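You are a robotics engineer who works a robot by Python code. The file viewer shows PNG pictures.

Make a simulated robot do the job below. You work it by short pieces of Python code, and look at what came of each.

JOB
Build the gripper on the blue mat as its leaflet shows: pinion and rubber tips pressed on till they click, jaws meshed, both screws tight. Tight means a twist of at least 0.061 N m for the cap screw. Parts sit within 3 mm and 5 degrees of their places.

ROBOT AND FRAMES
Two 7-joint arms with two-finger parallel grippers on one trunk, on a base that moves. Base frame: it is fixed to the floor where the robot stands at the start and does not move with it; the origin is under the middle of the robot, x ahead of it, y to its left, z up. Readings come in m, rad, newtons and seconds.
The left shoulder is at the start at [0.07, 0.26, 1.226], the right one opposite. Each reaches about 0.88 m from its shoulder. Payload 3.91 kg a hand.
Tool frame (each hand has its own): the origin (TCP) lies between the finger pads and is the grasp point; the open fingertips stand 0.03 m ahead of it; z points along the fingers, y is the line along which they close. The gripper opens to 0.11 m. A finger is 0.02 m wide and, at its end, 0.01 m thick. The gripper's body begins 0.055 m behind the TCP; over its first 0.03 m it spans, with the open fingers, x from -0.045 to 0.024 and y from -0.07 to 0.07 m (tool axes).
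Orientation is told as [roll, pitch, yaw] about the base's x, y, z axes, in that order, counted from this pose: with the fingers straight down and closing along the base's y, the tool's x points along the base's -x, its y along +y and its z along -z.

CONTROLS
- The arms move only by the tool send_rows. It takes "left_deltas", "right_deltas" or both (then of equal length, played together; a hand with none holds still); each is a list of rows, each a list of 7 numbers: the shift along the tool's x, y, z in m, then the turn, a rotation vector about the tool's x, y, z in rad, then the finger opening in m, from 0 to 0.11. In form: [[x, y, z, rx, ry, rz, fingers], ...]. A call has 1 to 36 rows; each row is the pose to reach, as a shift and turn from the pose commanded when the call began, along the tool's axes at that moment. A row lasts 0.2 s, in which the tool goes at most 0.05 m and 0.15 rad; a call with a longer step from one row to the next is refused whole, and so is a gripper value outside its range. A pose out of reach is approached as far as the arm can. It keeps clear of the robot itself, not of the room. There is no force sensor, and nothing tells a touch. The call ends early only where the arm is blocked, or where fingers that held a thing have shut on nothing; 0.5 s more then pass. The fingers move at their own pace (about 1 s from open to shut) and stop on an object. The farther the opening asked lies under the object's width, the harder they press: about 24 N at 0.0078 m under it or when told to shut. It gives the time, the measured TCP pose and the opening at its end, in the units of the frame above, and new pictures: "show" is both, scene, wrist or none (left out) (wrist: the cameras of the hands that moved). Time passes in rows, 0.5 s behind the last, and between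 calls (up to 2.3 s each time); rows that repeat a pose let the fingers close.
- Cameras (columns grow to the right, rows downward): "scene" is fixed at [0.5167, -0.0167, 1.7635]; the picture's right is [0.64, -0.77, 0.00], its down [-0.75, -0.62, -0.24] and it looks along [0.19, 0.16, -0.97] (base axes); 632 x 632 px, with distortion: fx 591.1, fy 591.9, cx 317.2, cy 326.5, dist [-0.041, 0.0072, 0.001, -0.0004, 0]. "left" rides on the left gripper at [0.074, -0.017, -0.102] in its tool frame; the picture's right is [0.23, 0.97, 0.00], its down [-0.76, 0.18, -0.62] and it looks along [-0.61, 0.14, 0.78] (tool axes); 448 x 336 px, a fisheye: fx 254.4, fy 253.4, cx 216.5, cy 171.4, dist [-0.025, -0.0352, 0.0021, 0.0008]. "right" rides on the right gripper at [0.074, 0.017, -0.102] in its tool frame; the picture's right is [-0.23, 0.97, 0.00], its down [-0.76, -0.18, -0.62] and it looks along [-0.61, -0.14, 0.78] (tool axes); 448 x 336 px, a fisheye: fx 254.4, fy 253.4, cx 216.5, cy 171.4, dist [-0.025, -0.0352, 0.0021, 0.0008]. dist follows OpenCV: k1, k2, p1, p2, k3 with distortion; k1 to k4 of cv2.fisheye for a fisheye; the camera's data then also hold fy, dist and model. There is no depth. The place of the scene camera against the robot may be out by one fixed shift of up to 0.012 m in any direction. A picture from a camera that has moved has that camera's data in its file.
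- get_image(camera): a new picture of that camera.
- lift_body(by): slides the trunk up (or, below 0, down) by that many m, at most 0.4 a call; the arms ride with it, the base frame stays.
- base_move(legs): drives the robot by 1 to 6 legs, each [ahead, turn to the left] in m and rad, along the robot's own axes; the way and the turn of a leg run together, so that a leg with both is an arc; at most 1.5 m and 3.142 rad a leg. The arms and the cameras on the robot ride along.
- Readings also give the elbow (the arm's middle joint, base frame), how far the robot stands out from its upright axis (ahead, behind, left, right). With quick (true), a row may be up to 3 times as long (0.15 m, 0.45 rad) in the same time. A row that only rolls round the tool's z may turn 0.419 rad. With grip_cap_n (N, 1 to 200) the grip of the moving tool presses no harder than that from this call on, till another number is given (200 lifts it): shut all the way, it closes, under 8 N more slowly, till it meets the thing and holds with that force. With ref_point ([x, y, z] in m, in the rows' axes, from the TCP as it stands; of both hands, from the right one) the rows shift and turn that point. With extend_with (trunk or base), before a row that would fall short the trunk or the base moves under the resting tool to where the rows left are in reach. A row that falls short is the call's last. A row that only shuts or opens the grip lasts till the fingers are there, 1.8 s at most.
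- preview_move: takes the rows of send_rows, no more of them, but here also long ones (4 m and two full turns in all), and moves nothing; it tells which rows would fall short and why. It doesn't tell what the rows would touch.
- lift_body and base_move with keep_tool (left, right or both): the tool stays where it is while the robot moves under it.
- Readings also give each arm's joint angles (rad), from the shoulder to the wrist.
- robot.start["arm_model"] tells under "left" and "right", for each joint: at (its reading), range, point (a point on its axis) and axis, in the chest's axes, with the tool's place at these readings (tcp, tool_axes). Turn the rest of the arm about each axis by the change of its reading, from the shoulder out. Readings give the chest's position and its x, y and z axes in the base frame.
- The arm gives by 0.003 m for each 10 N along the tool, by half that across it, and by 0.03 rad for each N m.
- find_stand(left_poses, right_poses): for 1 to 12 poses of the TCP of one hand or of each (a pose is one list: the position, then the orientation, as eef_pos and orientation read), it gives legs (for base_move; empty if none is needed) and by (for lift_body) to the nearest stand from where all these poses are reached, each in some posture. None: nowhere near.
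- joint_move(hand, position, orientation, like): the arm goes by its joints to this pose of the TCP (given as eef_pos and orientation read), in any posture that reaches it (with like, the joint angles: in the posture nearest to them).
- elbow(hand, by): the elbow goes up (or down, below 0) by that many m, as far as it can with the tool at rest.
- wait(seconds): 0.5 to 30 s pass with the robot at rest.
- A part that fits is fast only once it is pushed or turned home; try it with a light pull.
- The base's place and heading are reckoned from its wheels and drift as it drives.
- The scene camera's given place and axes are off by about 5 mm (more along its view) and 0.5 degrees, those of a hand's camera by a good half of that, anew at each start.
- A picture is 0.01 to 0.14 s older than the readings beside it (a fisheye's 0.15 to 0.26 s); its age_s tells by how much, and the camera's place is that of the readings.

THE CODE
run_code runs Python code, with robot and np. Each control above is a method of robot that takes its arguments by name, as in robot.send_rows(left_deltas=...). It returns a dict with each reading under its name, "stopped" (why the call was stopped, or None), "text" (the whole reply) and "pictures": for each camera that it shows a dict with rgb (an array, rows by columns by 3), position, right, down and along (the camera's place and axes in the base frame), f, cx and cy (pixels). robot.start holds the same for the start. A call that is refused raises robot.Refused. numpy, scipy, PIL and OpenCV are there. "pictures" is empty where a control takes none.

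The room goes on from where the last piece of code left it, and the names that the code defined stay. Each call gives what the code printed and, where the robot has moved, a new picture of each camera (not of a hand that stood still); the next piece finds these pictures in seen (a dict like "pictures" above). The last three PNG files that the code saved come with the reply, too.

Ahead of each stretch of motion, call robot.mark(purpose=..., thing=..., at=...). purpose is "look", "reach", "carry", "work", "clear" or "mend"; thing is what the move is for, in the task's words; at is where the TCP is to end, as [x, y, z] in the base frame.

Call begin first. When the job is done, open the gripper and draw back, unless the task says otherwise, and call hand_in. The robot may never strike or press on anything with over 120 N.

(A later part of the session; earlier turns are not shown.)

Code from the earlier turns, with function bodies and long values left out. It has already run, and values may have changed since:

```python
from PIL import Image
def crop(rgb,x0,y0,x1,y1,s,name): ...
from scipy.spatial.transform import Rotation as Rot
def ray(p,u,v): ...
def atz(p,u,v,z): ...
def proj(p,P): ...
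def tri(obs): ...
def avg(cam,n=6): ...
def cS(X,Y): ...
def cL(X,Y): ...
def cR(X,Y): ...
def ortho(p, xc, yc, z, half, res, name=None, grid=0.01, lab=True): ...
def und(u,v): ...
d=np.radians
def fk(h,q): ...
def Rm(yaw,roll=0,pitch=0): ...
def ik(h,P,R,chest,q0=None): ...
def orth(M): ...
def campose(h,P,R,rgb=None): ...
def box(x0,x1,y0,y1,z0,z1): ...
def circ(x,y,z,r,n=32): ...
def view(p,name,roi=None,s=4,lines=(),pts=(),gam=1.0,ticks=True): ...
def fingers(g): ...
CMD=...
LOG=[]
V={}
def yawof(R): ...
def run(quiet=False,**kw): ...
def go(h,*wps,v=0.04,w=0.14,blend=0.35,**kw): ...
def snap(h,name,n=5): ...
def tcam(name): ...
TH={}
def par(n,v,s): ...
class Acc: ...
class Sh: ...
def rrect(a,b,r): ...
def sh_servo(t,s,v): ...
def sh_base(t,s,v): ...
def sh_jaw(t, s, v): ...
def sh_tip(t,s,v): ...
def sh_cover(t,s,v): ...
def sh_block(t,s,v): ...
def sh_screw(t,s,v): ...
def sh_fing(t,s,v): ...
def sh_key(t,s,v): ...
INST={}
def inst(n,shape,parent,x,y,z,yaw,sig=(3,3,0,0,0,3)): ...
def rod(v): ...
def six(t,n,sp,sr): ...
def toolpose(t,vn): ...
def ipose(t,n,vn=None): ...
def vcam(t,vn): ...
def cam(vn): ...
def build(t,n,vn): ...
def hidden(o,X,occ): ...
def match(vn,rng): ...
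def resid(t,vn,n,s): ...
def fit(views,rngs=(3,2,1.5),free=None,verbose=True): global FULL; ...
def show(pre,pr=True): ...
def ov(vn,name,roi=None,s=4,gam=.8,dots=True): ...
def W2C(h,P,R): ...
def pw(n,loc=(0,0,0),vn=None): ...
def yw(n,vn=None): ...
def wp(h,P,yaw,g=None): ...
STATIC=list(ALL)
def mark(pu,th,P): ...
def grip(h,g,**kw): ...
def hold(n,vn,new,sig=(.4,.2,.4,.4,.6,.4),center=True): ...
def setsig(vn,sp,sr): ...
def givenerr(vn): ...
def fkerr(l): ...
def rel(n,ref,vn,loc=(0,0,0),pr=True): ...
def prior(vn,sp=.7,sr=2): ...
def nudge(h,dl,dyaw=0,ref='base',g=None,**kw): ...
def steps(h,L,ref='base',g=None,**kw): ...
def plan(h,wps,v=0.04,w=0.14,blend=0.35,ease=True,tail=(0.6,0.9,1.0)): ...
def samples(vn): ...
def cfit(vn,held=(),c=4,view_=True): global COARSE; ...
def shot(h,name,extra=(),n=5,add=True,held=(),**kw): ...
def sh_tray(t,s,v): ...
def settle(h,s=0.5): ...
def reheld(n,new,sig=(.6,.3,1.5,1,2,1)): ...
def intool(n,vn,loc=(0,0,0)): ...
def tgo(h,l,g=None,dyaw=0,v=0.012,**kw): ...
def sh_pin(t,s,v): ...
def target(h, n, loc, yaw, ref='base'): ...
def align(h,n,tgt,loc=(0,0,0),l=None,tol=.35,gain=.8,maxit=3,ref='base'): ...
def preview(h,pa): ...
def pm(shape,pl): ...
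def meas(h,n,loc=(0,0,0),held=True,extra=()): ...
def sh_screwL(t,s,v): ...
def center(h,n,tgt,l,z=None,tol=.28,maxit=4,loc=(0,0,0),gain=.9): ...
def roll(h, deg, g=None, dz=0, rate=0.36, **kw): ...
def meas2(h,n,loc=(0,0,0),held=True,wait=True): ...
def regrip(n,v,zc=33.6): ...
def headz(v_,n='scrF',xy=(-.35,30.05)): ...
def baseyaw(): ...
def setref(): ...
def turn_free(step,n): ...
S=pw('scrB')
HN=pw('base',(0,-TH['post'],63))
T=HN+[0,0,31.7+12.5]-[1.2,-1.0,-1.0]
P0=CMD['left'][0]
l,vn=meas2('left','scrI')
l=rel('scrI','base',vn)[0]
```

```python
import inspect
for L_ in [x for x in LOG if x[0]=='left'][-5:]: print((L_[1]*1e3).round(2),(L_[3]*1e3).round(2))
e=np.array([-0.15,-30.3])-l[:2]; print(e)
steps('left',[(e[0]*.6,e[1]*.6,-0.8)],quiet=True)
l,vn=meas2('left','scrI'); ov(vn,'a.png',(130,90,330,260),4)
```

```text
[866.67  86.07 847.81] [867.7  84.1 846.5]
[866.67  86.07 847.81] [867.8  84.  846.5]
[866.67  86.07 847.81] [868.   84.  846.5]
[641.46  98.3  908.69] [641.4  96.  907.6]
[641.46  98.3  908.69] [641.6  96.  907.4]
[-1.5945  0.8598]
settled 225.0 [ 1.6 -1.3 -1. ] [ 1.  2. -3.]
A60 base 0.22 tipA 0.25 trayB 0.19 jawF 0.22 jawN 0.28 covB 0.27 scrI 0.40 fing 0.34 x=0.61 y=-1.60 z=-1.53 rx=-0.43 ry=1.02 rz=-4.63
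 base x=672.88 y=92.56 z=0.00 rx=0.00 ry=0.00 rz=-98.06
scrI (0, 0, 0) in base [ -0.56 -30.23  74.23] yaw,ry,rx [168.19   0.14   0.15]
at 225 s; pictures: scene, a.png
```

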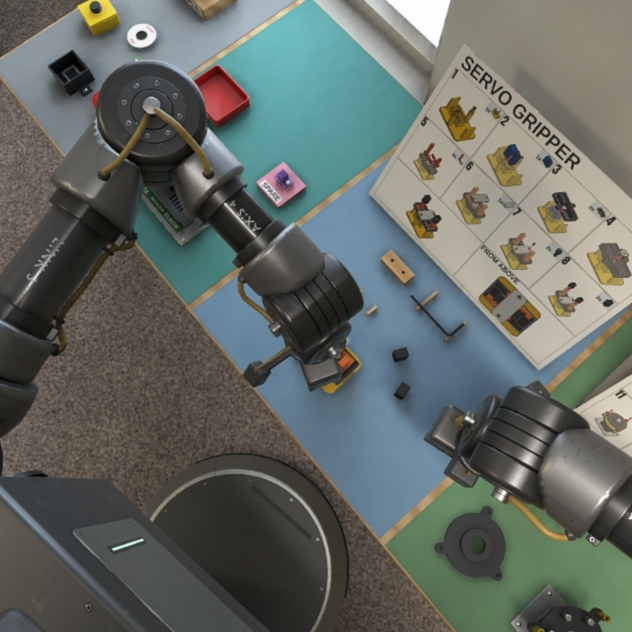

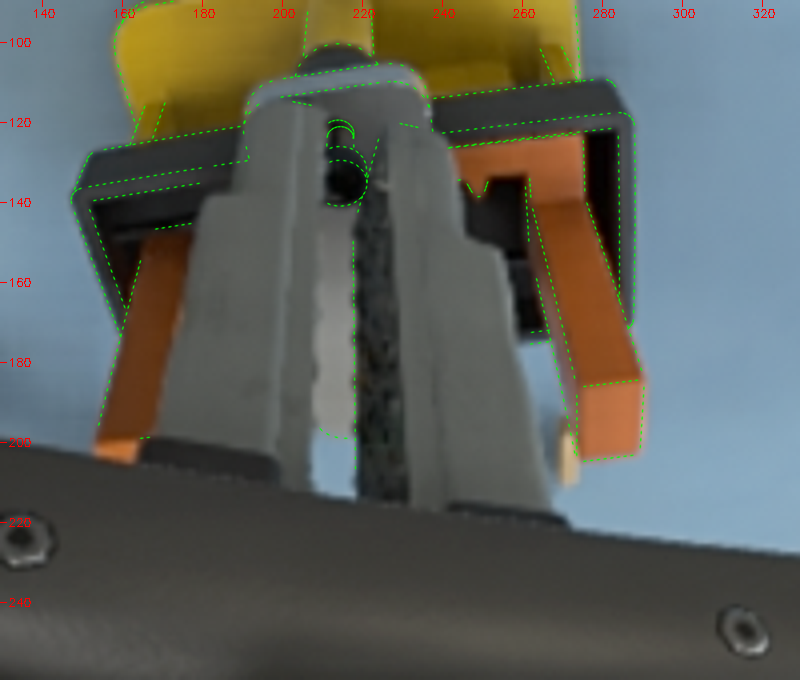

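```python
steps('left',[(0,0,-1.5),(0,0,-3),(0,0,-4.2)],quiet=True)
l,vn=meas2('left','scrI'); print(show('scrI',False)); ov(vn,'a.png',(130,90,330,260),4)
```

```text
settled 226.7 [ 1.  -0.6 -1. ] [ 1.  2. -1.]
A61 base 0.17 tipA 0.34 trayB 0.19 jawF 0.21 jawN 0.31 covB 0.28 scrI 0.20 fing 0.35 x=0.31 y=-1.13 z=-1.20 rx=0.33 ry=0.37 rz=-2.45
 base x=672.55 y=92.71 z=0.00 rx=0.00 ry=0.00 rz=-98.25
scrI (0, 0, 0) in base [ -0.78 -30.23  70.36] yaw,ry,rx [168.51   0.09   0.14]
x=-0.41 y=-0.02 z=31.64 rx=0.12 ry=0.10 rz=100.40
at 227 s; pictures: scene, left, a.png
```

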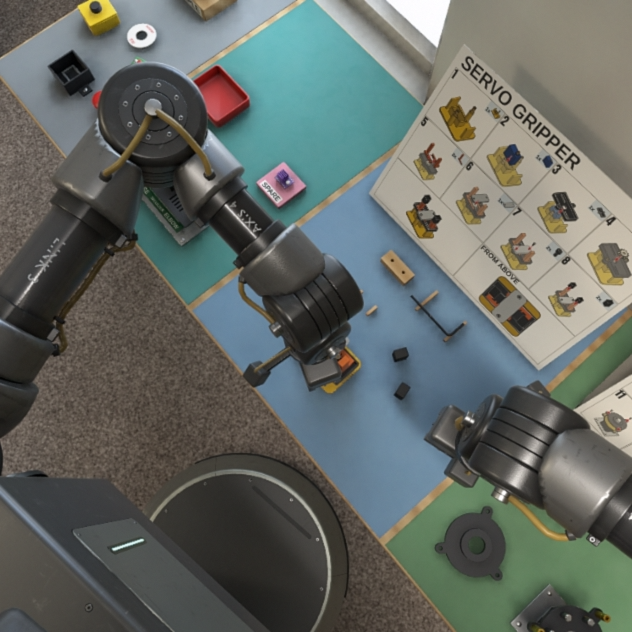

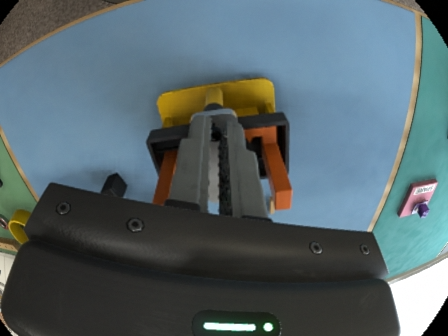

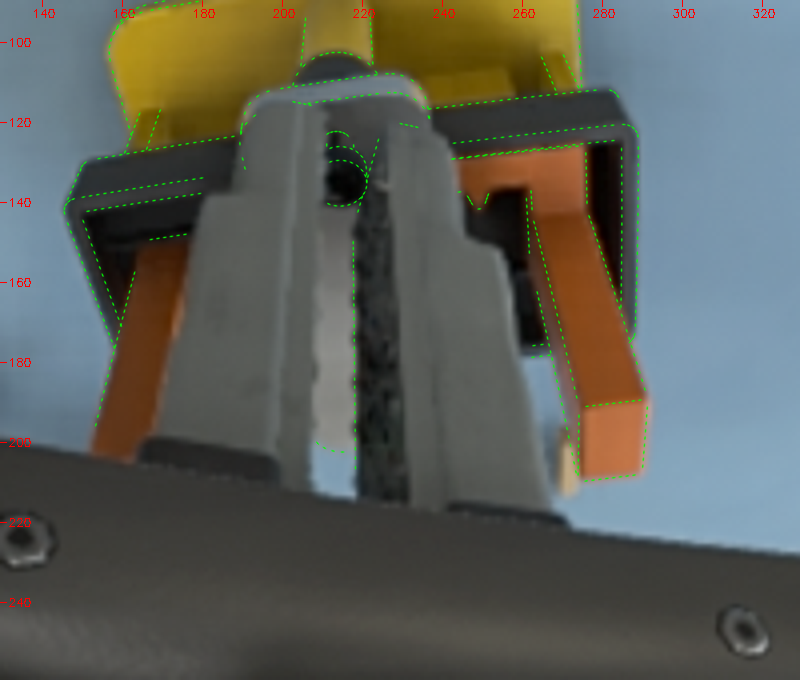

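```python
z0=CMD['left'][0][2]*1e3-l[2]; print('free offset',z0)
steps('left',[(0.1,0,-2),(0.15,0,-4),(0.15,0,-5.5),(0.15,0,-6.7)],quiet=True)
l,vn=meas2('left','scrI'); print(show('scrI',False),'preload',z0-(CMD['left'][0][2]*1e3-l[2])); ov(vn,'a.png',(130,90,330,260),4)
```

```text
free offset 833.3280402925508
settled 228.6 [ 1.4 -0.   1.1] [ 1. -1. -1.]
A62 base 0.20 tipA 0.21 trayB 0.20 jawF 0.27 jawN 0.28 covB 0.32 scrI 0.26 fing 0.37 x=0.45 y=-1.26 z=0.97 rx=1.64 ry=-0.99 rz=-3.11
 base x=672.75 y=93.22 z=0.00 rx=0.00 ry=0.00 rz=-98.61
scrI (0, 0, 0) in base [  0.06 -30.2   65.83] yaw,ry,rx [168.84  -0.07   0.07]
x=-0.34 y=0.04 z=31.64 rx=0.05 ry=0.09 rz=100.40 preload 2.1679330270268338
at 229 s; pictures: scene, left, a.png
```

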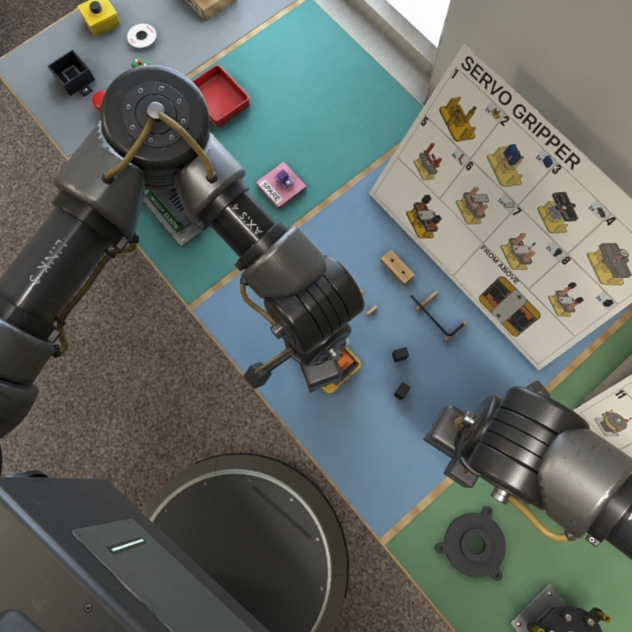

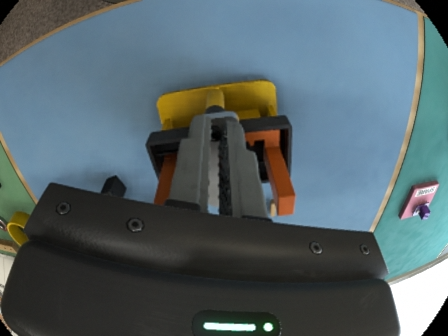

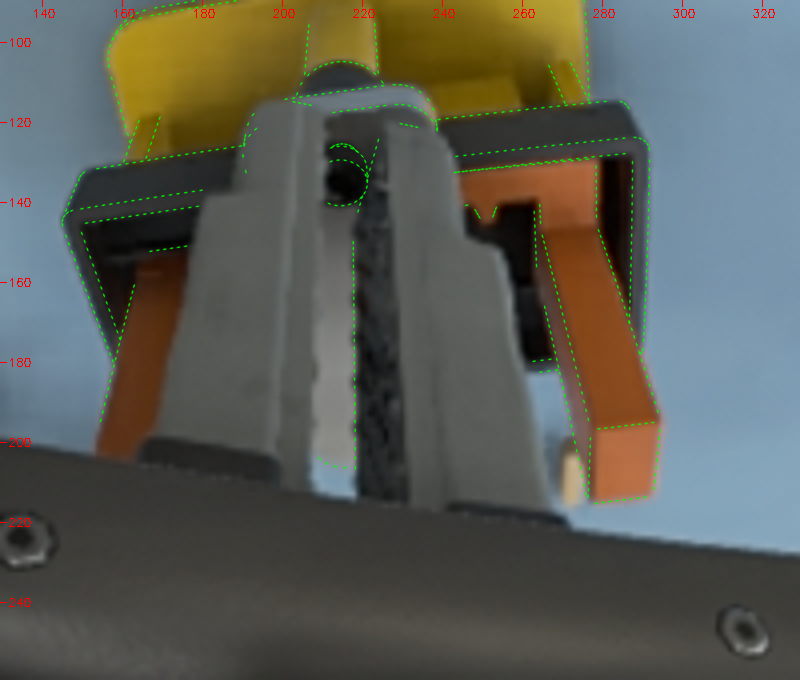

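```python
VV=-30.2
mark('work','second screw',CMD['left'][0]*1e3)
print(LOG[-1][5]['left_joint angles'])
roll('left',324,dz=.6,rate=.4)
l,vn=meas2('left','scrI'); print(show('scrI',False),'preload',z0-(CMD['left'][0][2]*1e3-l[2])); intool('covB',vn,(0,VV,TH['c.t'])); ov(vn,'a.png',(130,60,330,230),4)
```

```text
[1.667, 0.23, -1.93, 2.028, -1.227, -0.061, 2.822]
left t 232.3 yaw 6.0 err [ 1.2 -1.1  0.6] [ 2. -6.  1.] gap 0.0073 q [1.866, 0.117, -2.244, 2.049, -0.88, -0.012, -2.772]
settled 233.0 [ 1.2 -1.1  0.6] [ 2. -6.  0.]
A63 base 0.18 tipA 0.22 tipB 0.22 trayB 0.19 pinB 0.49 jawF 0.43 jawN 0.35 covB 0.31 scrI 0.23 fing 0.40 x=0.20 y=-1.75 z=0.84 rx=-0.61 ry=-7.95 rz=-0.10
 base x=672.88 y=92.79 z=0.00 rx=0.00 ry=0.00 rz=-98.66
scrI (0, 0, 0) in base [  0.04 -30.3   65.1 ] yaw,ry,rx [-154.95    0.19   -0.31]
x=-0.39 y=0.02 z=31.64 rx=0.05 ry=0.11 rz=100.40 preload 2.045268008178141
covB in tool [-0.22  0.28 34.04] yaw diff -104.60
at 235 s; pictures: scene, left, a.png
```

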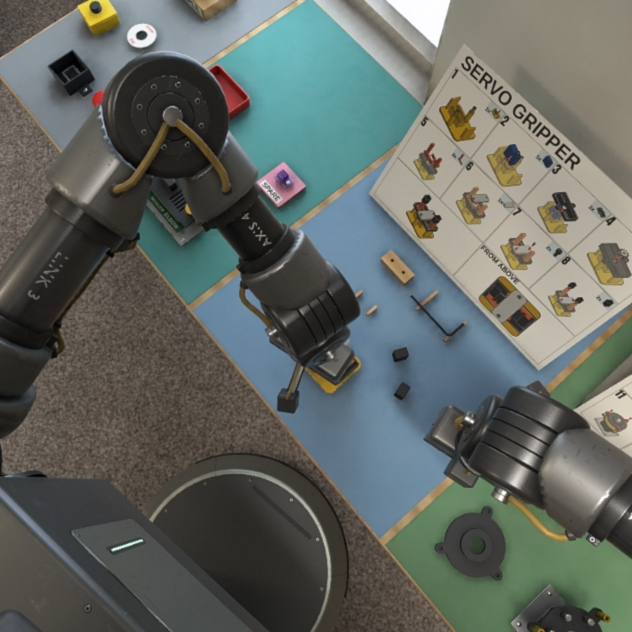

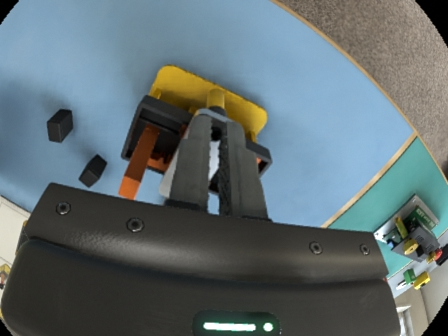

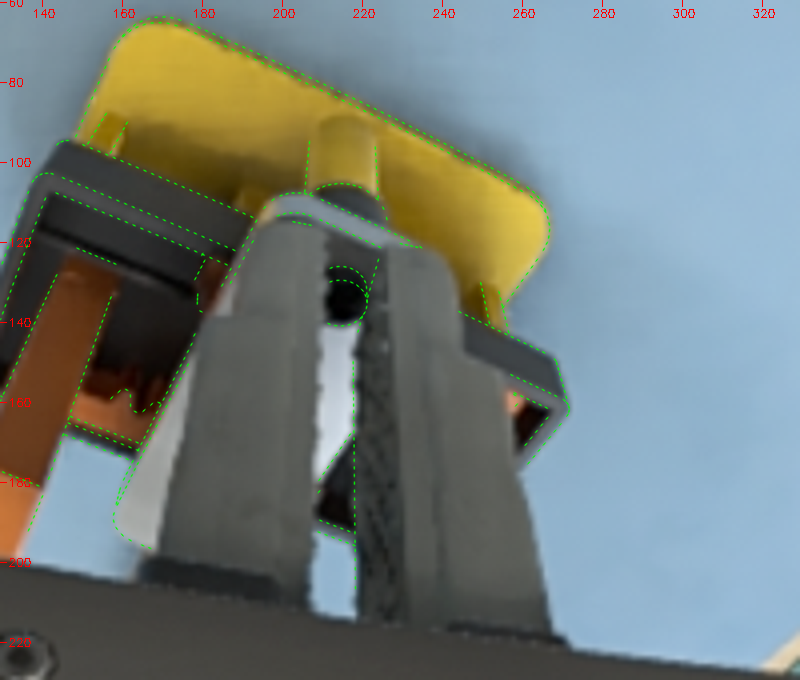

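```python
tgo('left',(0,0,5.2),quiet=True)
l,vn=meas2('left','scrI'); print(show('scrI',False),'preload',z0-(CMD['left'][0][2]*1e3-l[2])); intool('covB',vn,(0,VV,TH['c.t'])); print(V[vn]['gap']); ov(vn,'a.png',(130,60,330,230),4)
```

```text
settled 236.2 [ 0.6 -1.2  5.2] [-3. -7.  0.]
A64 base 0.20 tipA 0.26 tipB 0.24 trayB 0.21 pinB 0.26 jawF 0.41 jawN 0.15 covB 0.34 scrI 0.54 fing 0.47 x=-0.18 y=-1.58 z=4.29 rx=-4.41 ry=-8.98 rz=0.08
 base x=672.69 y=92.89 z=0.00 rx=0.00 ry=0.00 rz=-98.54
scrI (0, 0, 0) in base [ -0.05 -30.35  63.39] yaw,ry,rx [-155.06    0.51   -0.24]
x=-0.51 y=0.09 z=31.60 rx=0.15 ry=0.16 rz=100.40 preload 5.5332578826836425
covB in tool [-0.39  0.25 32.29] yaw diff -104.50
0.0073
at 236 s; pictures: scene, a.png
```

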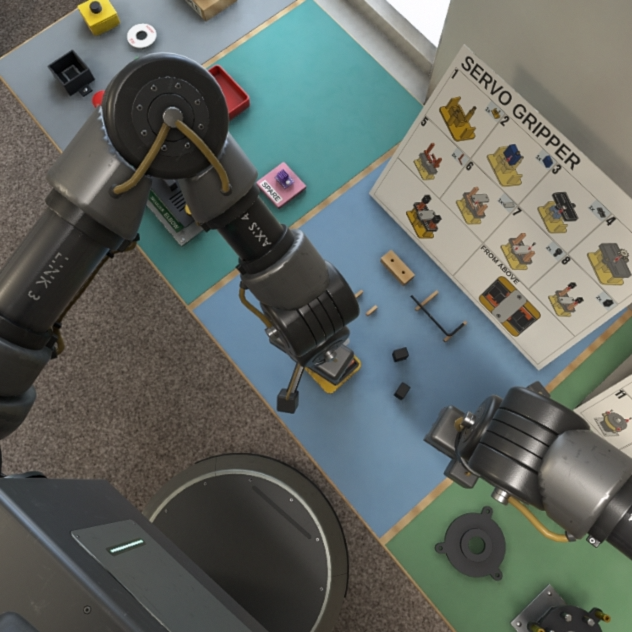

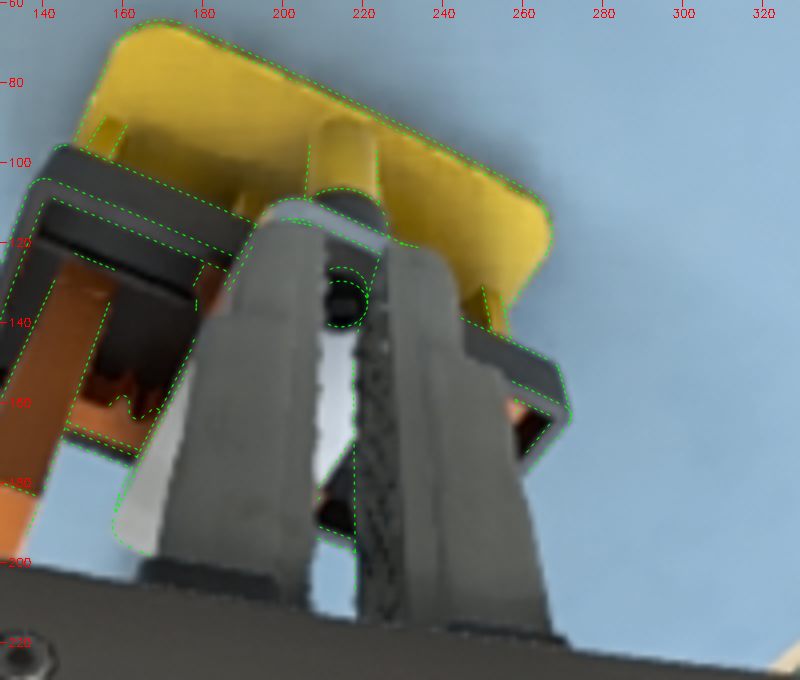

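```python
l,vn=meas2('left','scrI'); print('preload',z0-(CMD['left'][0][2]*1e3-l[2])); intool('covB',vn,(0,VV,TH['c.t']))
ims=[view(cam(v_),None,(195,110,235,155),10,gam=.5) for v_ in('A62','A63','A64',vn)]
Image.fromarray(np.hstack(ims)).save('a.png')
```

```text
settled 236.9 [ 0.9 -1.2  5.7] [-3. -7.  0.]
A65 base 0.20 tipA 0.24 tipB 0.21 trayB 0.21 pinB 0.29 jawF 0.37 jawN 0.23 covB 0.33 scrI 0.55 fing 0.45 x=-0.09 y=-1.63 z=4.31 rx=-3.80 ry=-8.65 rz=-0.08
 base x=672.76 y=92.89 z=0.00 rx=0.00 ry=0.00 rz=-98.57
scrI (0, 0, 0) in base [ -0.02 -30.37  63.4 ] yaw,ry,rx [-155.04    0.48   -0.25]
preload 5.547375543660337
covB in tool [-0.38  0.29 32.31] yaw diff -104.52
at 239 s; pictures: scene, a.png
```

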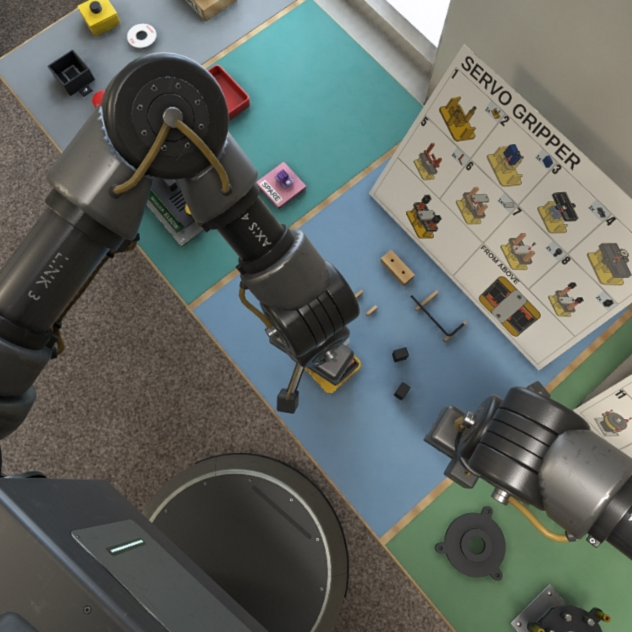

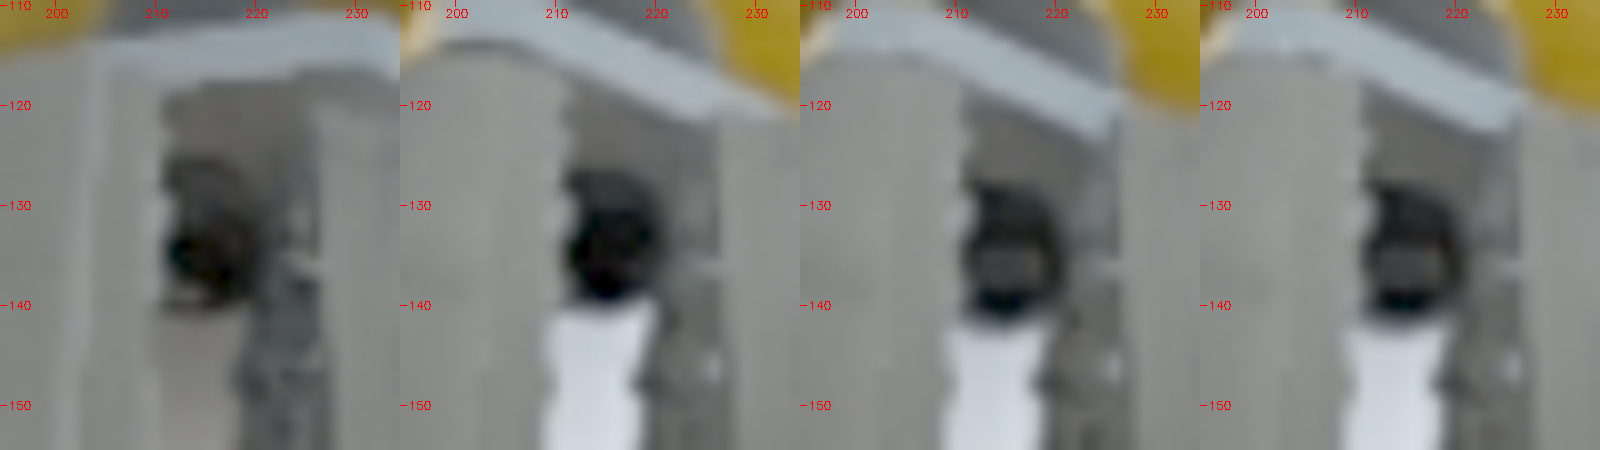

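```python
P0,R0_,_=CMD['left']
run(left=[(P0+[0,0,.003],R0_,0.0),(P0+[0,0,.0058],R0_,0.0),(P0+[0,0,.0058],R0_,0.016)],quiet=True)
roll('left',-324,rate=.4)
lt=regrip(None,VV,33.2)
```

```text
left t 245.7 yaw -30.0 err [ 0.5 -1.5  0. ] [-1.  0.  1.] gap 0.0164 q [1.679, 0.229, -1.948, 2.028, -1.206, -0.056, 2.822]
settled 246.2 [ 0.6 -1.8 -0.3] [-1.  1. -1.]
A66 base 0.22 tipA 0.17 trayB 0.24 jawF 0.55 jawN 0.43 covB 0.39 scrF 0.40 fing 0.19 x=0.90 y=-2.42 z=-1.10 rx=3.22 ry=-1.80 rz=-1.45
 base x=672.44 y=92.56 z=0.00 rx=0.00 ry=0.00 rz=-98.63
head in tool [ 0.69  0.38 32.3 ]
A67 base 0.20 tipA 0.17 trayB 0.29 jawF 0.33 jawN 0.42 covB 0.37 fing 0.53 x=0.05 y=-1.89 z=-0.76 rx=4.14 ry=-1.66 rz=-2.75
 base x=672.46 y=92.87 z=0.00 rx=0.00 ry=0.00 rz=-99.02
gripped: head in tool [-0.32  0.68 32.99] gap 0.007
at 247 s; pictures: scene, left
```

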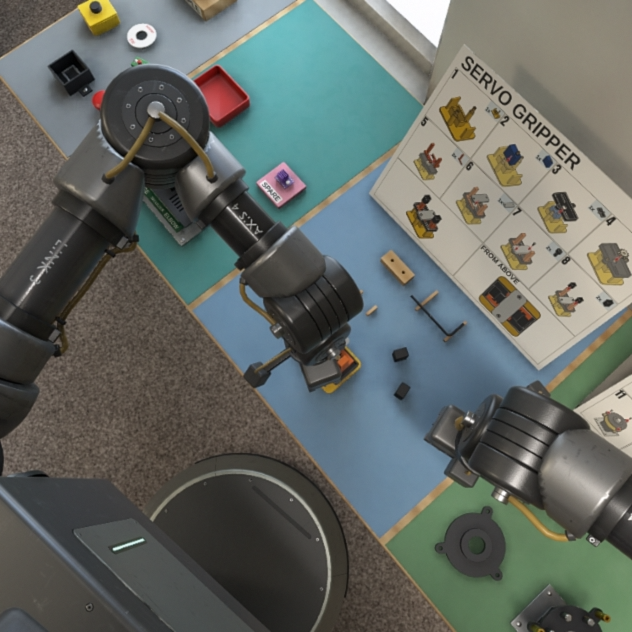

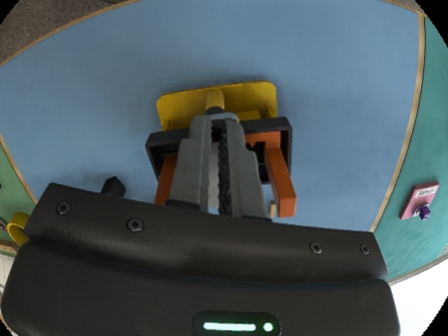

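```python
def stroke(deg,press,feed,h='left',rate=.4):
    a=d(deg); n=int(np.ceil(abs(a)/rate))+2; w=np.ones(n); w[0]=.1; w[1]=.5; w[-1]=.5; f=np.cumsum(w)/w.sum(); P0,R0_,g=CMD[h]
    r=robot.send_rows(**{h+'_deltas':[[0,0,float((press+feed*x)*1e-3),0,0,float(a*x),float(g)] for x in f]})
    CMD[h]=[P0+R0_@[0,0,(press+feed)*1e-3],R0_@rod([0,0,a]),g]; e=np.array(r[h+'_eef_pos']); o=r[h+'_orientation']; Rr=Rm(o[2],o[0],o[1]); LOG.append((h,CMD[h][0].copy(),CMD[h][1].copy(),e,Rr,r))
    print(h,'t',r['t'],'err',((e-CMD[h][0])*1e3).round(1),(Rot.from_matrix(Rr@CMD[h][1].T).as_rotvec()*1e3).round(0),'gap',r[h+'_finger_gap'],'q',r[h+'_joint angles'])
    if r['stopped']: print('STOPPED',r['text']); raise RuntimeError('stopped')
def unwind(up,deg=324):
    P0,R0_,_=CMD['left']; Pn=P0+[0,0,up*1e-3]
    run(left=[(Pn,R0_,0.0),(Pn,R0_,0.016)],quiet=True); roll('left',-deg,rate=.4)
stroke(324,1.2,.6)
l,vn=meas2('left',None); intool('covB',vn,(0,VV,TH['c.t'])); ov(vn,'a.png',(130,60,330,230),4)
if abs(TH['base:rz']+99)<2:
    unwind(1.6); lt=regrip(None,VV,33.0)
```

```text
left t 250.9 err [ 0.8 -1.   0.6] [-4.  1. -5.] gap 0.007 q [1.845, 0.136, -2.215, 2.047, -0.911, -0.014, -2.791]
settled 251.7 [ 0.8 -1.   0.6] [-4. -1. -9.]
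A68 base 0.20 tipA 0.24 tipB 0.21 trayB 0.21 pinB 0.24 jawF 0.39 jawN 0.17 covB 0.41 fing 0.47 x=0.17 y=-1.18 z=0.63 rx=-4.27 ry=-3.42 rz=-8.38
 base x=672.90 y=93.29 z=0.00 rx=0.00 ry=0.00 rz=-99.04
covB in tool [-0.59  0.3  32.98] yaw diff -104.52
left t 259.0 yaw -30.0 err [ 0.3 -0.6 -0.9] [ 2. -0.  4.] gap 0.0163 q [1.637, 0.237, -1.909, 2.023, -1.253, -0.079, 2.817]
settled 259.5 [ 0.3 -0.9 -1.1] [ 1.  0. -0.]
A69 base 0.21 tipA 0.15 trayB 0.21 jawF 0.30 jawN 0.50 covB 0.54 scrF 0.49 fing 0.28 x=0.21 y=-1.80 z=-1.50 rx=4.91 ry=-1.10 rz=-0.99
 base x=672.98 y=92.69 z=0.00 rx=0.00 ry=0.00 rz=-99.15
head in tool [-0.77  0.68 32.05]
A70 base 0.20 tipA 0.14 trayB 0.22 jawF 0.19 jawN 0.44 covB 0.56 fing 0.41 x=-0.13 y=-1.92 z=-1.28 rx=5.62 ry=-2.41 rz=-1.35
 base x=672.94 y=92.71 z=0.00 rx=0.00 ry=0.00 rz=-99.06
gripped: head in tool [-0.73  0.66 32.67] gap 0.0072
at 262 s; pictures: scene, a.png
```

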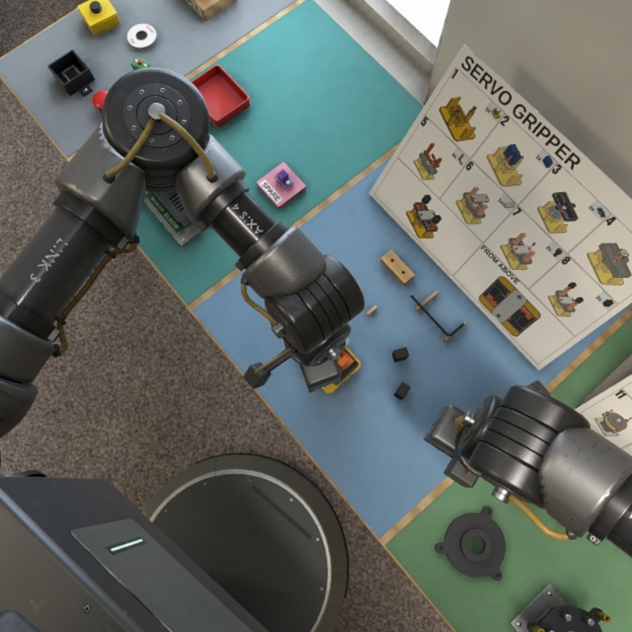

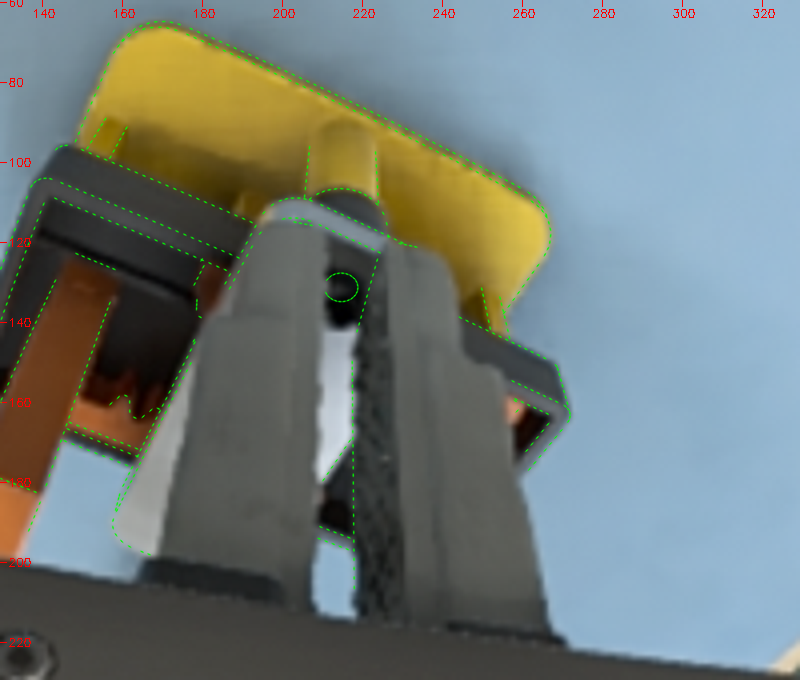

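```python
stroke(324,1.2,.6)
l,vn=meas2('left',None); intool('covB',vn,(0,VV,TH['c.t'])); ov(vn,'a.png',(130,60,330,230),4)
if abs(TH['base:rz']+99)<2:
    unwind(2.2); lt=regrip(None,VV,32.6)
```

```text
left t 266.1 err [ 0.  -1.4 -0. ] [ 5.  1. -3.] gap 0.0071 q [1.843, 0.129, -2.215, 2.044, -0.916, -0.01, -2.786]
settled 266.8 [ 0.1 -1.5 -0. ] [ 5.  1. -5.]
A71 base 0.19 tipA 0.24 tipB 0.20 trayB 0.19 pinB 0.55 jawF 0.42 jawN 0.46 covB 0.45 fing 0.38 x=-0.51 y=-1.90 z=-0.00 rx=2.32 ry=-1.72 rz=-4.78
 base x=672.69 y=92.94 z=0.00 rx=0.00 ry=0.00 rz=-98.92
covB in tool [-0.82  0.3  32.55] yaw diff -104.60
left t 273.9 yaw -30.0 err [ 0.4 -1.  -0.3] [-4.  3. -0.] gap 0.0164 q [1.662, 0.237, -1.922, 2.028, -1.232, -0.061, 2.817]
settled 274.4 [ 0.4 -0.9 -0.4] [-3.  4. -2.]
A72 base 0.20 tipA 0.19 trayB 0.26 jawF 0.29 jawN 0.44 covB 0.53 scrF 0.41 fing 0.28 x=0.45 y=-2.13 z=-1.15 rx=-0.44 ry=1.26 rz=-3.05
 base x=672.86 y=92.49 z=0.00 rx=0.00 ry=0.00 rz=-98.93
head in tool [-0.18  0.49 33.19]
A73 base 0.18 tipA 0.27 trayB 0.26 jawF 0.21 jawN 0.44 covB 0.76 fing 0.43 x=0.74 y=-2.48 z=-2.28 rx=3.00 ry=-1.46 rz=-4.72
 base x=673.29 y=92.55 z=0.00 rx=0.00 ry=0.00 rz=-98.97
gripped: head in tool [-0.01  0.65 31.89] gap 0.0072
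at 277 s; pictures: scene, a.png
```

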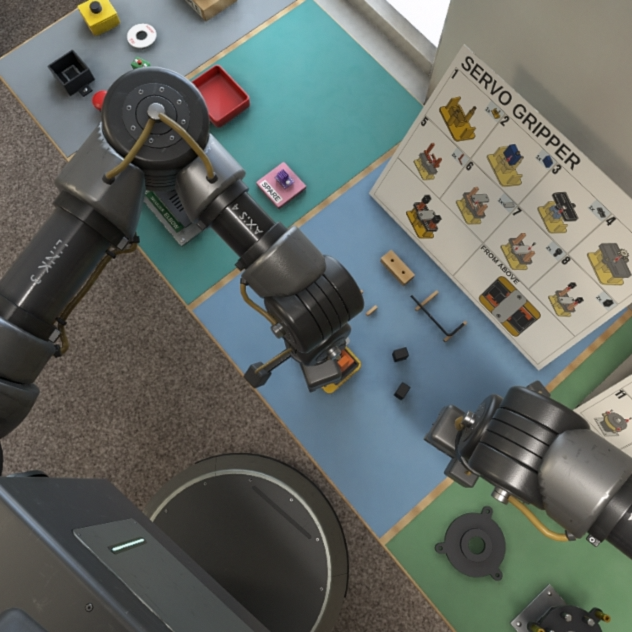

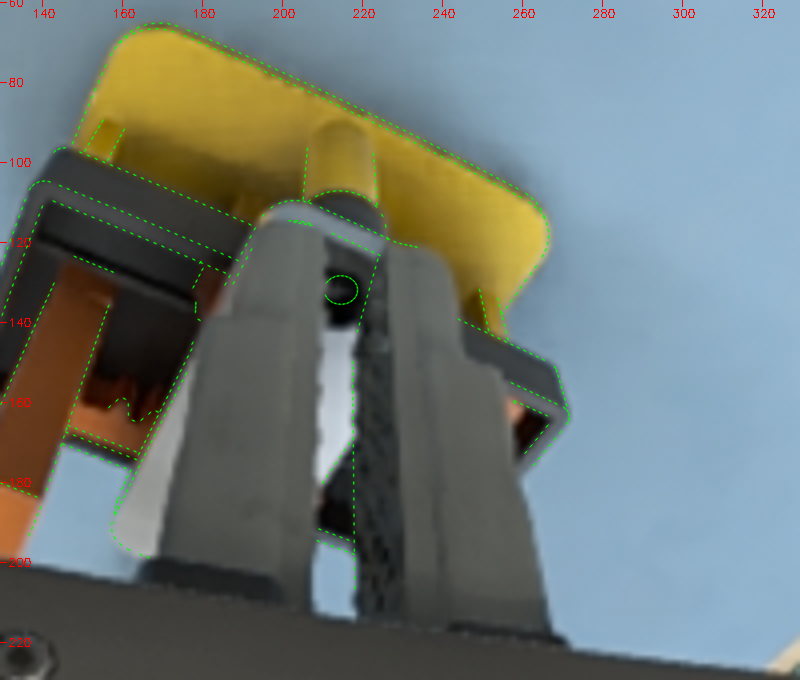

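```python
stroke(324,2.4,.4)
l,vn=meas2('left',None); intool('covB',vn,(0,VV,TH['c.t'])); ov(vn,'a.png',(130,60,330,230),4)
if abs(TH['base:rz']+99)<2:
    unwind(3.0); lt=regrip(None,VV,32.4)
ims=[view(cam(v_),None,(195,110,235,155),10,gam=.5) for v_ in('A66','A69','A72','A75')]
Image.fromarray(np.hstack(ims)).save('b.png')
```

```text
left t 283.7 err [-0.3 -0.5 -0.2] [-3. -2. -7.] gap 0.0072 q [1.864, 0.117, -2.243, 2.047, -0.88, -0.007, -2.784]
settled 284.2 [-0.3 -0.6 -0.2] [-1. -2. -9.]
A74 base 0.42 tipA 0.25 tipB 0.23 trayB 0.34 pinB 0.49 jawF 0.39 jawN 0.61 covB 0.62 fing 0.37 x=-0.36 y=-1.64 z=0.27 rx=-1.94 ry=-1.98 rz=-8.63
 base x=672.80 y=91.50 z=0.00 rx=0.00 ry=0.00 rz=-101.21
covB in tool [-0.82 -0.16 32.04] yaw diff -106.67
Traceback (most recent call last):
  File "code97", line 5, in <module>
    ims=[view(cam(v_),None,(195,110,235,155),10,gam=.5) for v_ in('A66','A69','A72','A75')]
              ~~~^^^^
  File "code10", line 103, in cam
    def cam(vn): return vcam(Acc(),vn)
                        ~~~~^^^^^^^^^^
  File "code10", line 96, in vcam
    v=V[vn]
      ~^^^^
KeyError: 'A75'
at 284 s; pictures: scene, left, a.png
```

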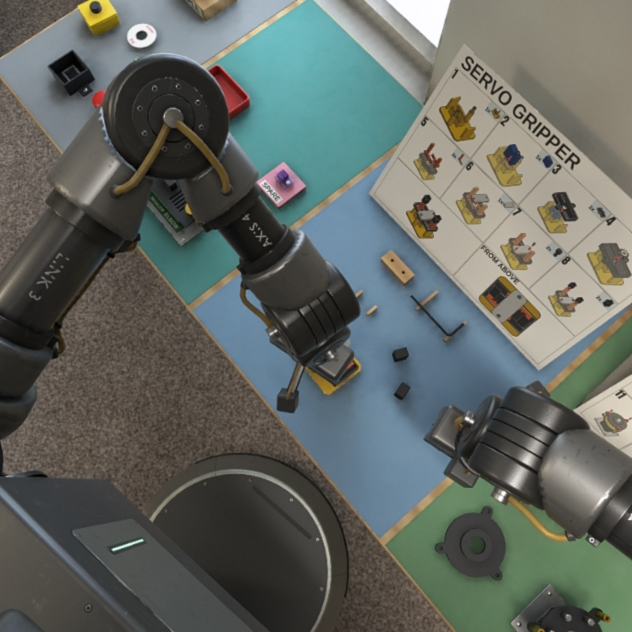

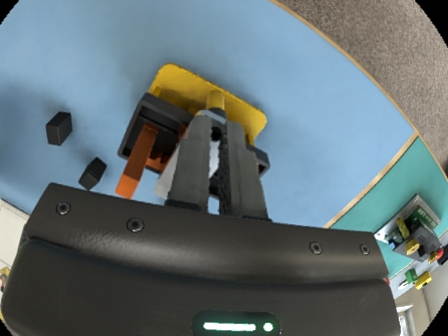

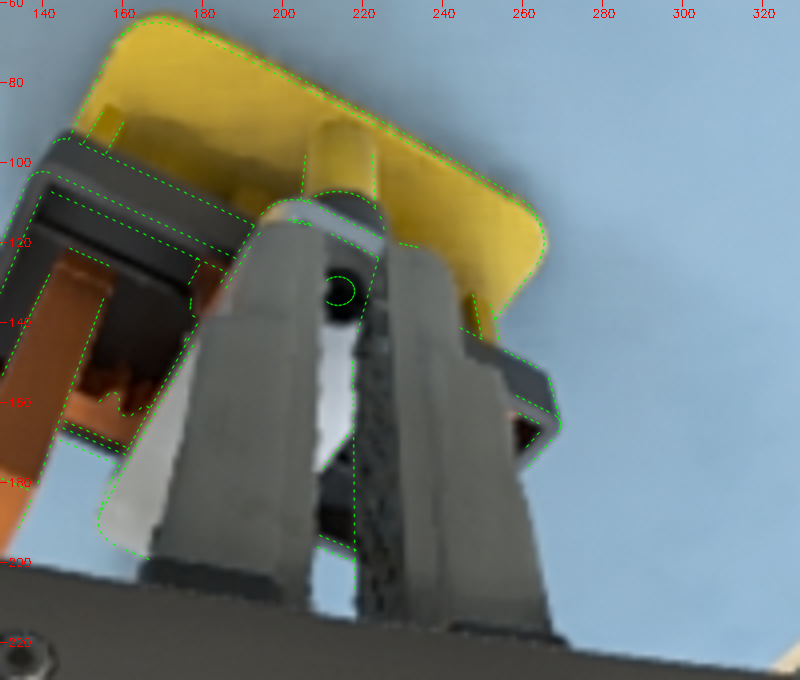

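```python
for k in('x','y','rz'): par('base:'+k,TH['base:'+k],3)
cfit(vn,['base']); print(show('base',False)); intool('covB',vn,(0,VV,TH['c.t']))
unwind(2.6); lt=regrip(None,VV,32.4)
ims=[view(cam(v_),None,(195,110,235,155),10,gam=.5) for v_ in('A66','A69','A72','A75')]
Image.fromarray(np.hstack(ims)).save('b.png'); ov('A75','a.png',(130,60,330,230),4)
```

```text
A74 base 0.27 tipA 0.24 tipB 0.22 trayB 0.22 pinB 0.54 jawF 0.25 jawN 0.30 covB 0.37 scrF 0.37 fing 0.37 x=-0.67 y=-1.54 z=0.40 rx=-1.79 ry=-3.81 rz=-8.85
x=671.96 y=91.56 z=0.00 rx=0.00 ry=0.00 rz=-102.48
covB in tool [-0.44  0.5  32.17] yaw diff -107.93
left t 288.9 yaw -30.0 err [-0.3 -1.7  0. ] [-2.  2.  2.] gap 0.0161 q [1.674, 0.23, -1.946, 2.03, -1.208, -0.061, 2.822]
settled 289.6 [-0.5 -1.8  0. ] [-3.  4. -2.]
A75 base 0.19 tipA 0.19 trayB 0.26 jawF 0.45 jawN 0.56 covB 0.42 scrF 0.60 fing 0.26 x=-0.57 y=-2.14 z=-0.89 rx=0.39 ry=0.93 rz=-2.70
 base x=672.05 y=90.61 z=0.00 rx=0.00 ry=0.00 rz=-102.20
head in tool [-0.7   0.43 33.08]
A76 base 0.26 tipA 0.14 trayB 0.30 jawF 0.29 jawN 0.47 covB 0.61 scrF 0.64 fing 0.22 x=-0.48 y=-2.53 z=-0.50 rx=0.71 ry=2.62 rz=-2.67
 base x=672.22 y=90.62 z=0.00 rx=0.00 ry=0.00 rz=-102.00
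gripped: head in tool [-0.44  0.6  33.26] gap 0.0067
at 292 s; pictures: scene, left, b.png, a.png
```

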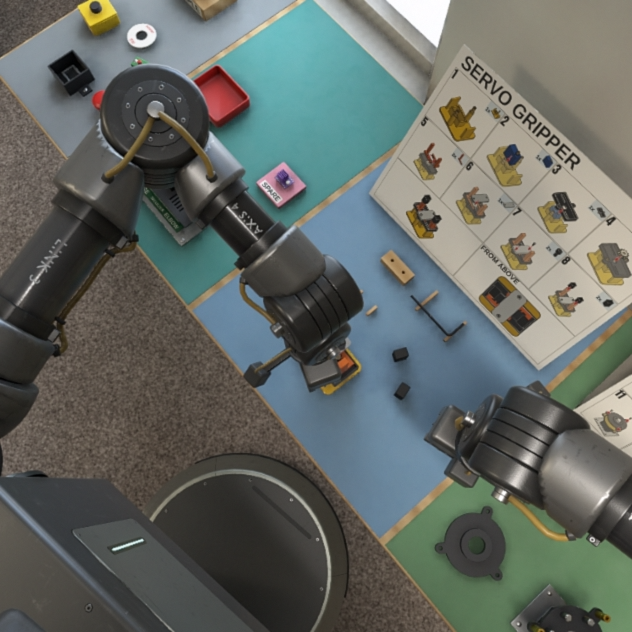

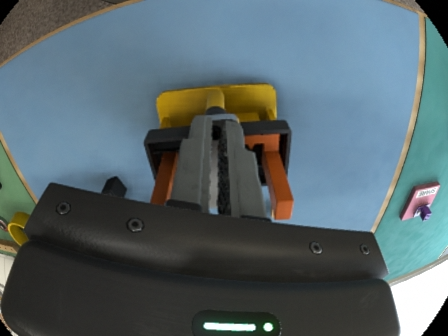

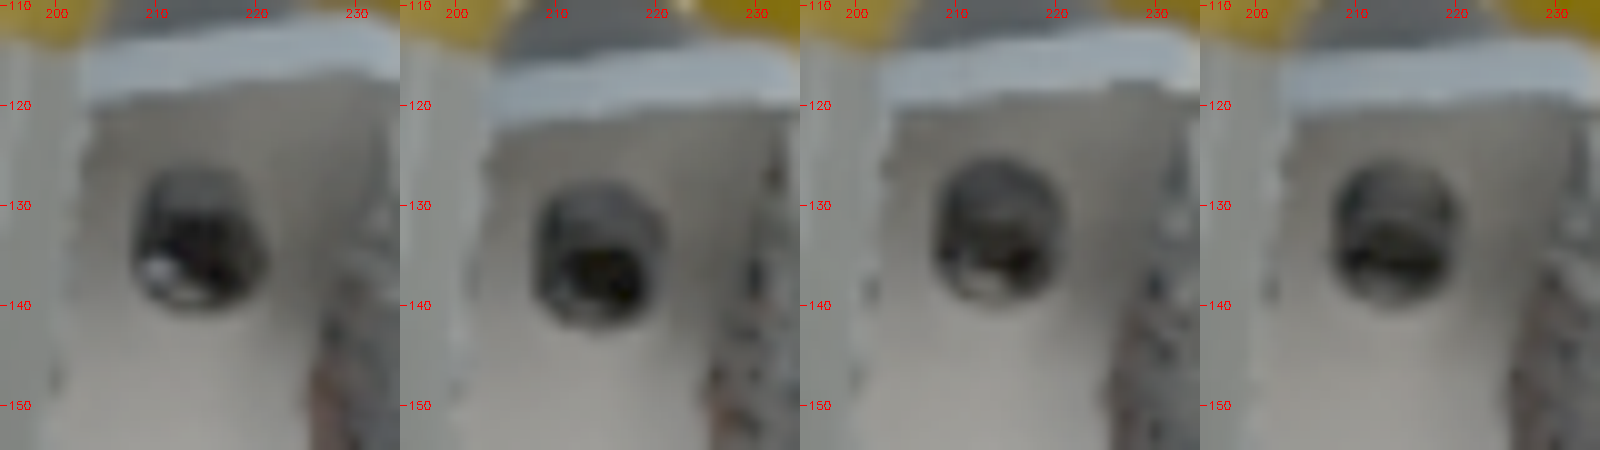

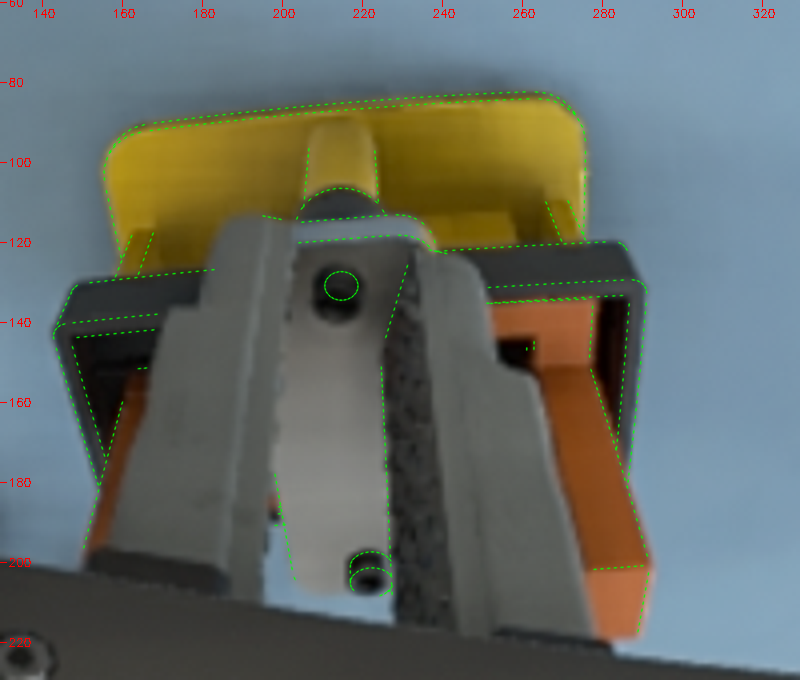

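```python
P0,R0_,_=CMD['left']
run(left=[(P0-[0,0,.0025],R0_,0.0),(P0-[0,0,.0052],R0_,0.0),(P0-[0,0,.0055],R0_@rod([0,0,d(6)]),0.0),(P0-[0,0,.0055],R0_@rod([0,0,d(16)]),0.0)],quiet=True)
l,vn=meas2('left',None); intool('covB',vn,(0,VV,TH['c.t'])); ov(vn,'a.png',(130,60,330,230),4); print(V[vn]['gap'])
```

```text
settled 294.2 [-0.6 -2.1  5.9] [ 1. -1. -2.]
A77 base 0.23 tipA 0.25 block 0.58 trayB 0.23 jawF 0.87 jawN 0.48 covB 0.61 fing 0.11 x=-0.77 y=-2.18 z=5.01 rx=5.04 ry=-3.89 rz=-2.09
 base x=671.97 y=90.90 z=0.00 rx=0.00 ry=0.00 rz=-102.37
covB in tool [ 0.01  0.31 33.68] yaw diff -56.20
0.0065
at 296 s; pictures: scene, left, a.png
```

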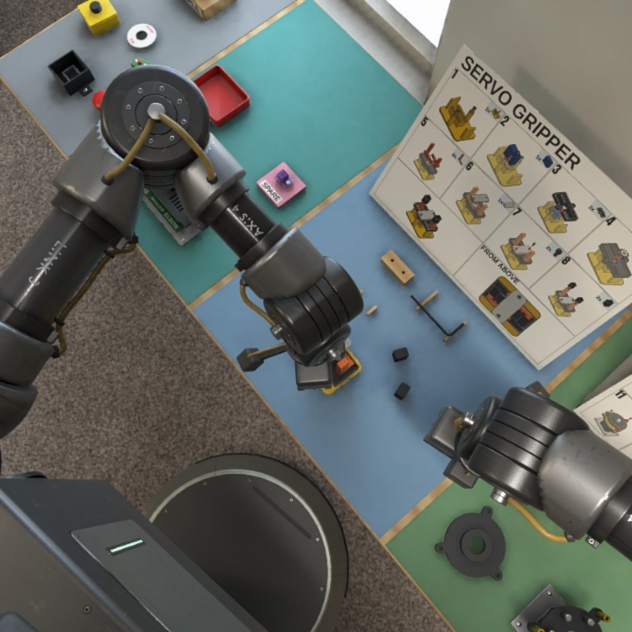

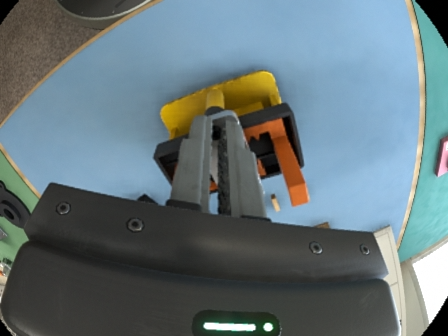

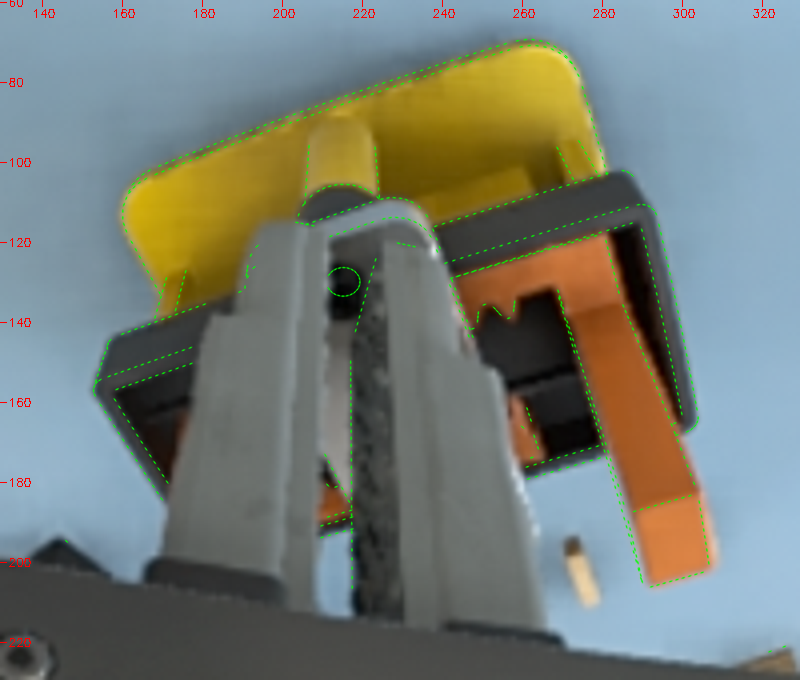

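```python
stroke(150,0,0)
l,vn=meas2('left',None); intool('covB',vn,(0,VV,TH['c.t'])); ov(vn,'a.png',(110,20,330,230),4); print(V[vn]['gap'])
```

```text
left t 298.2 err [ 0.8 -1.5  5.7] [-0. -4.  3.] gap 0.0065 q [1.789, 0.173, -2.119, 2.04, -1.023, -0.03, -0.042]
settled 298.7 [ 0.8 -1.5  5.7] [-0. -4.  1.]
A78 base 0.14 tipA 0.19 trayB 0.24 jawF 0.39 jawN 0.52 covB 0.39 scrF 0.56 fing 0.18 x=0.16 y=-2.31 z=5.01 rx=3.14 ry=-6.77 rz=-0.42
 base x=671.92 y=91.19 z=0.00 rx=0.00 ry=0.00 rz=-102.24
covB in tool [-1.01 -0.37 33.68] yaw diff -266.17
0.0065
at 299 s; pictures: scene, left, a.png
```

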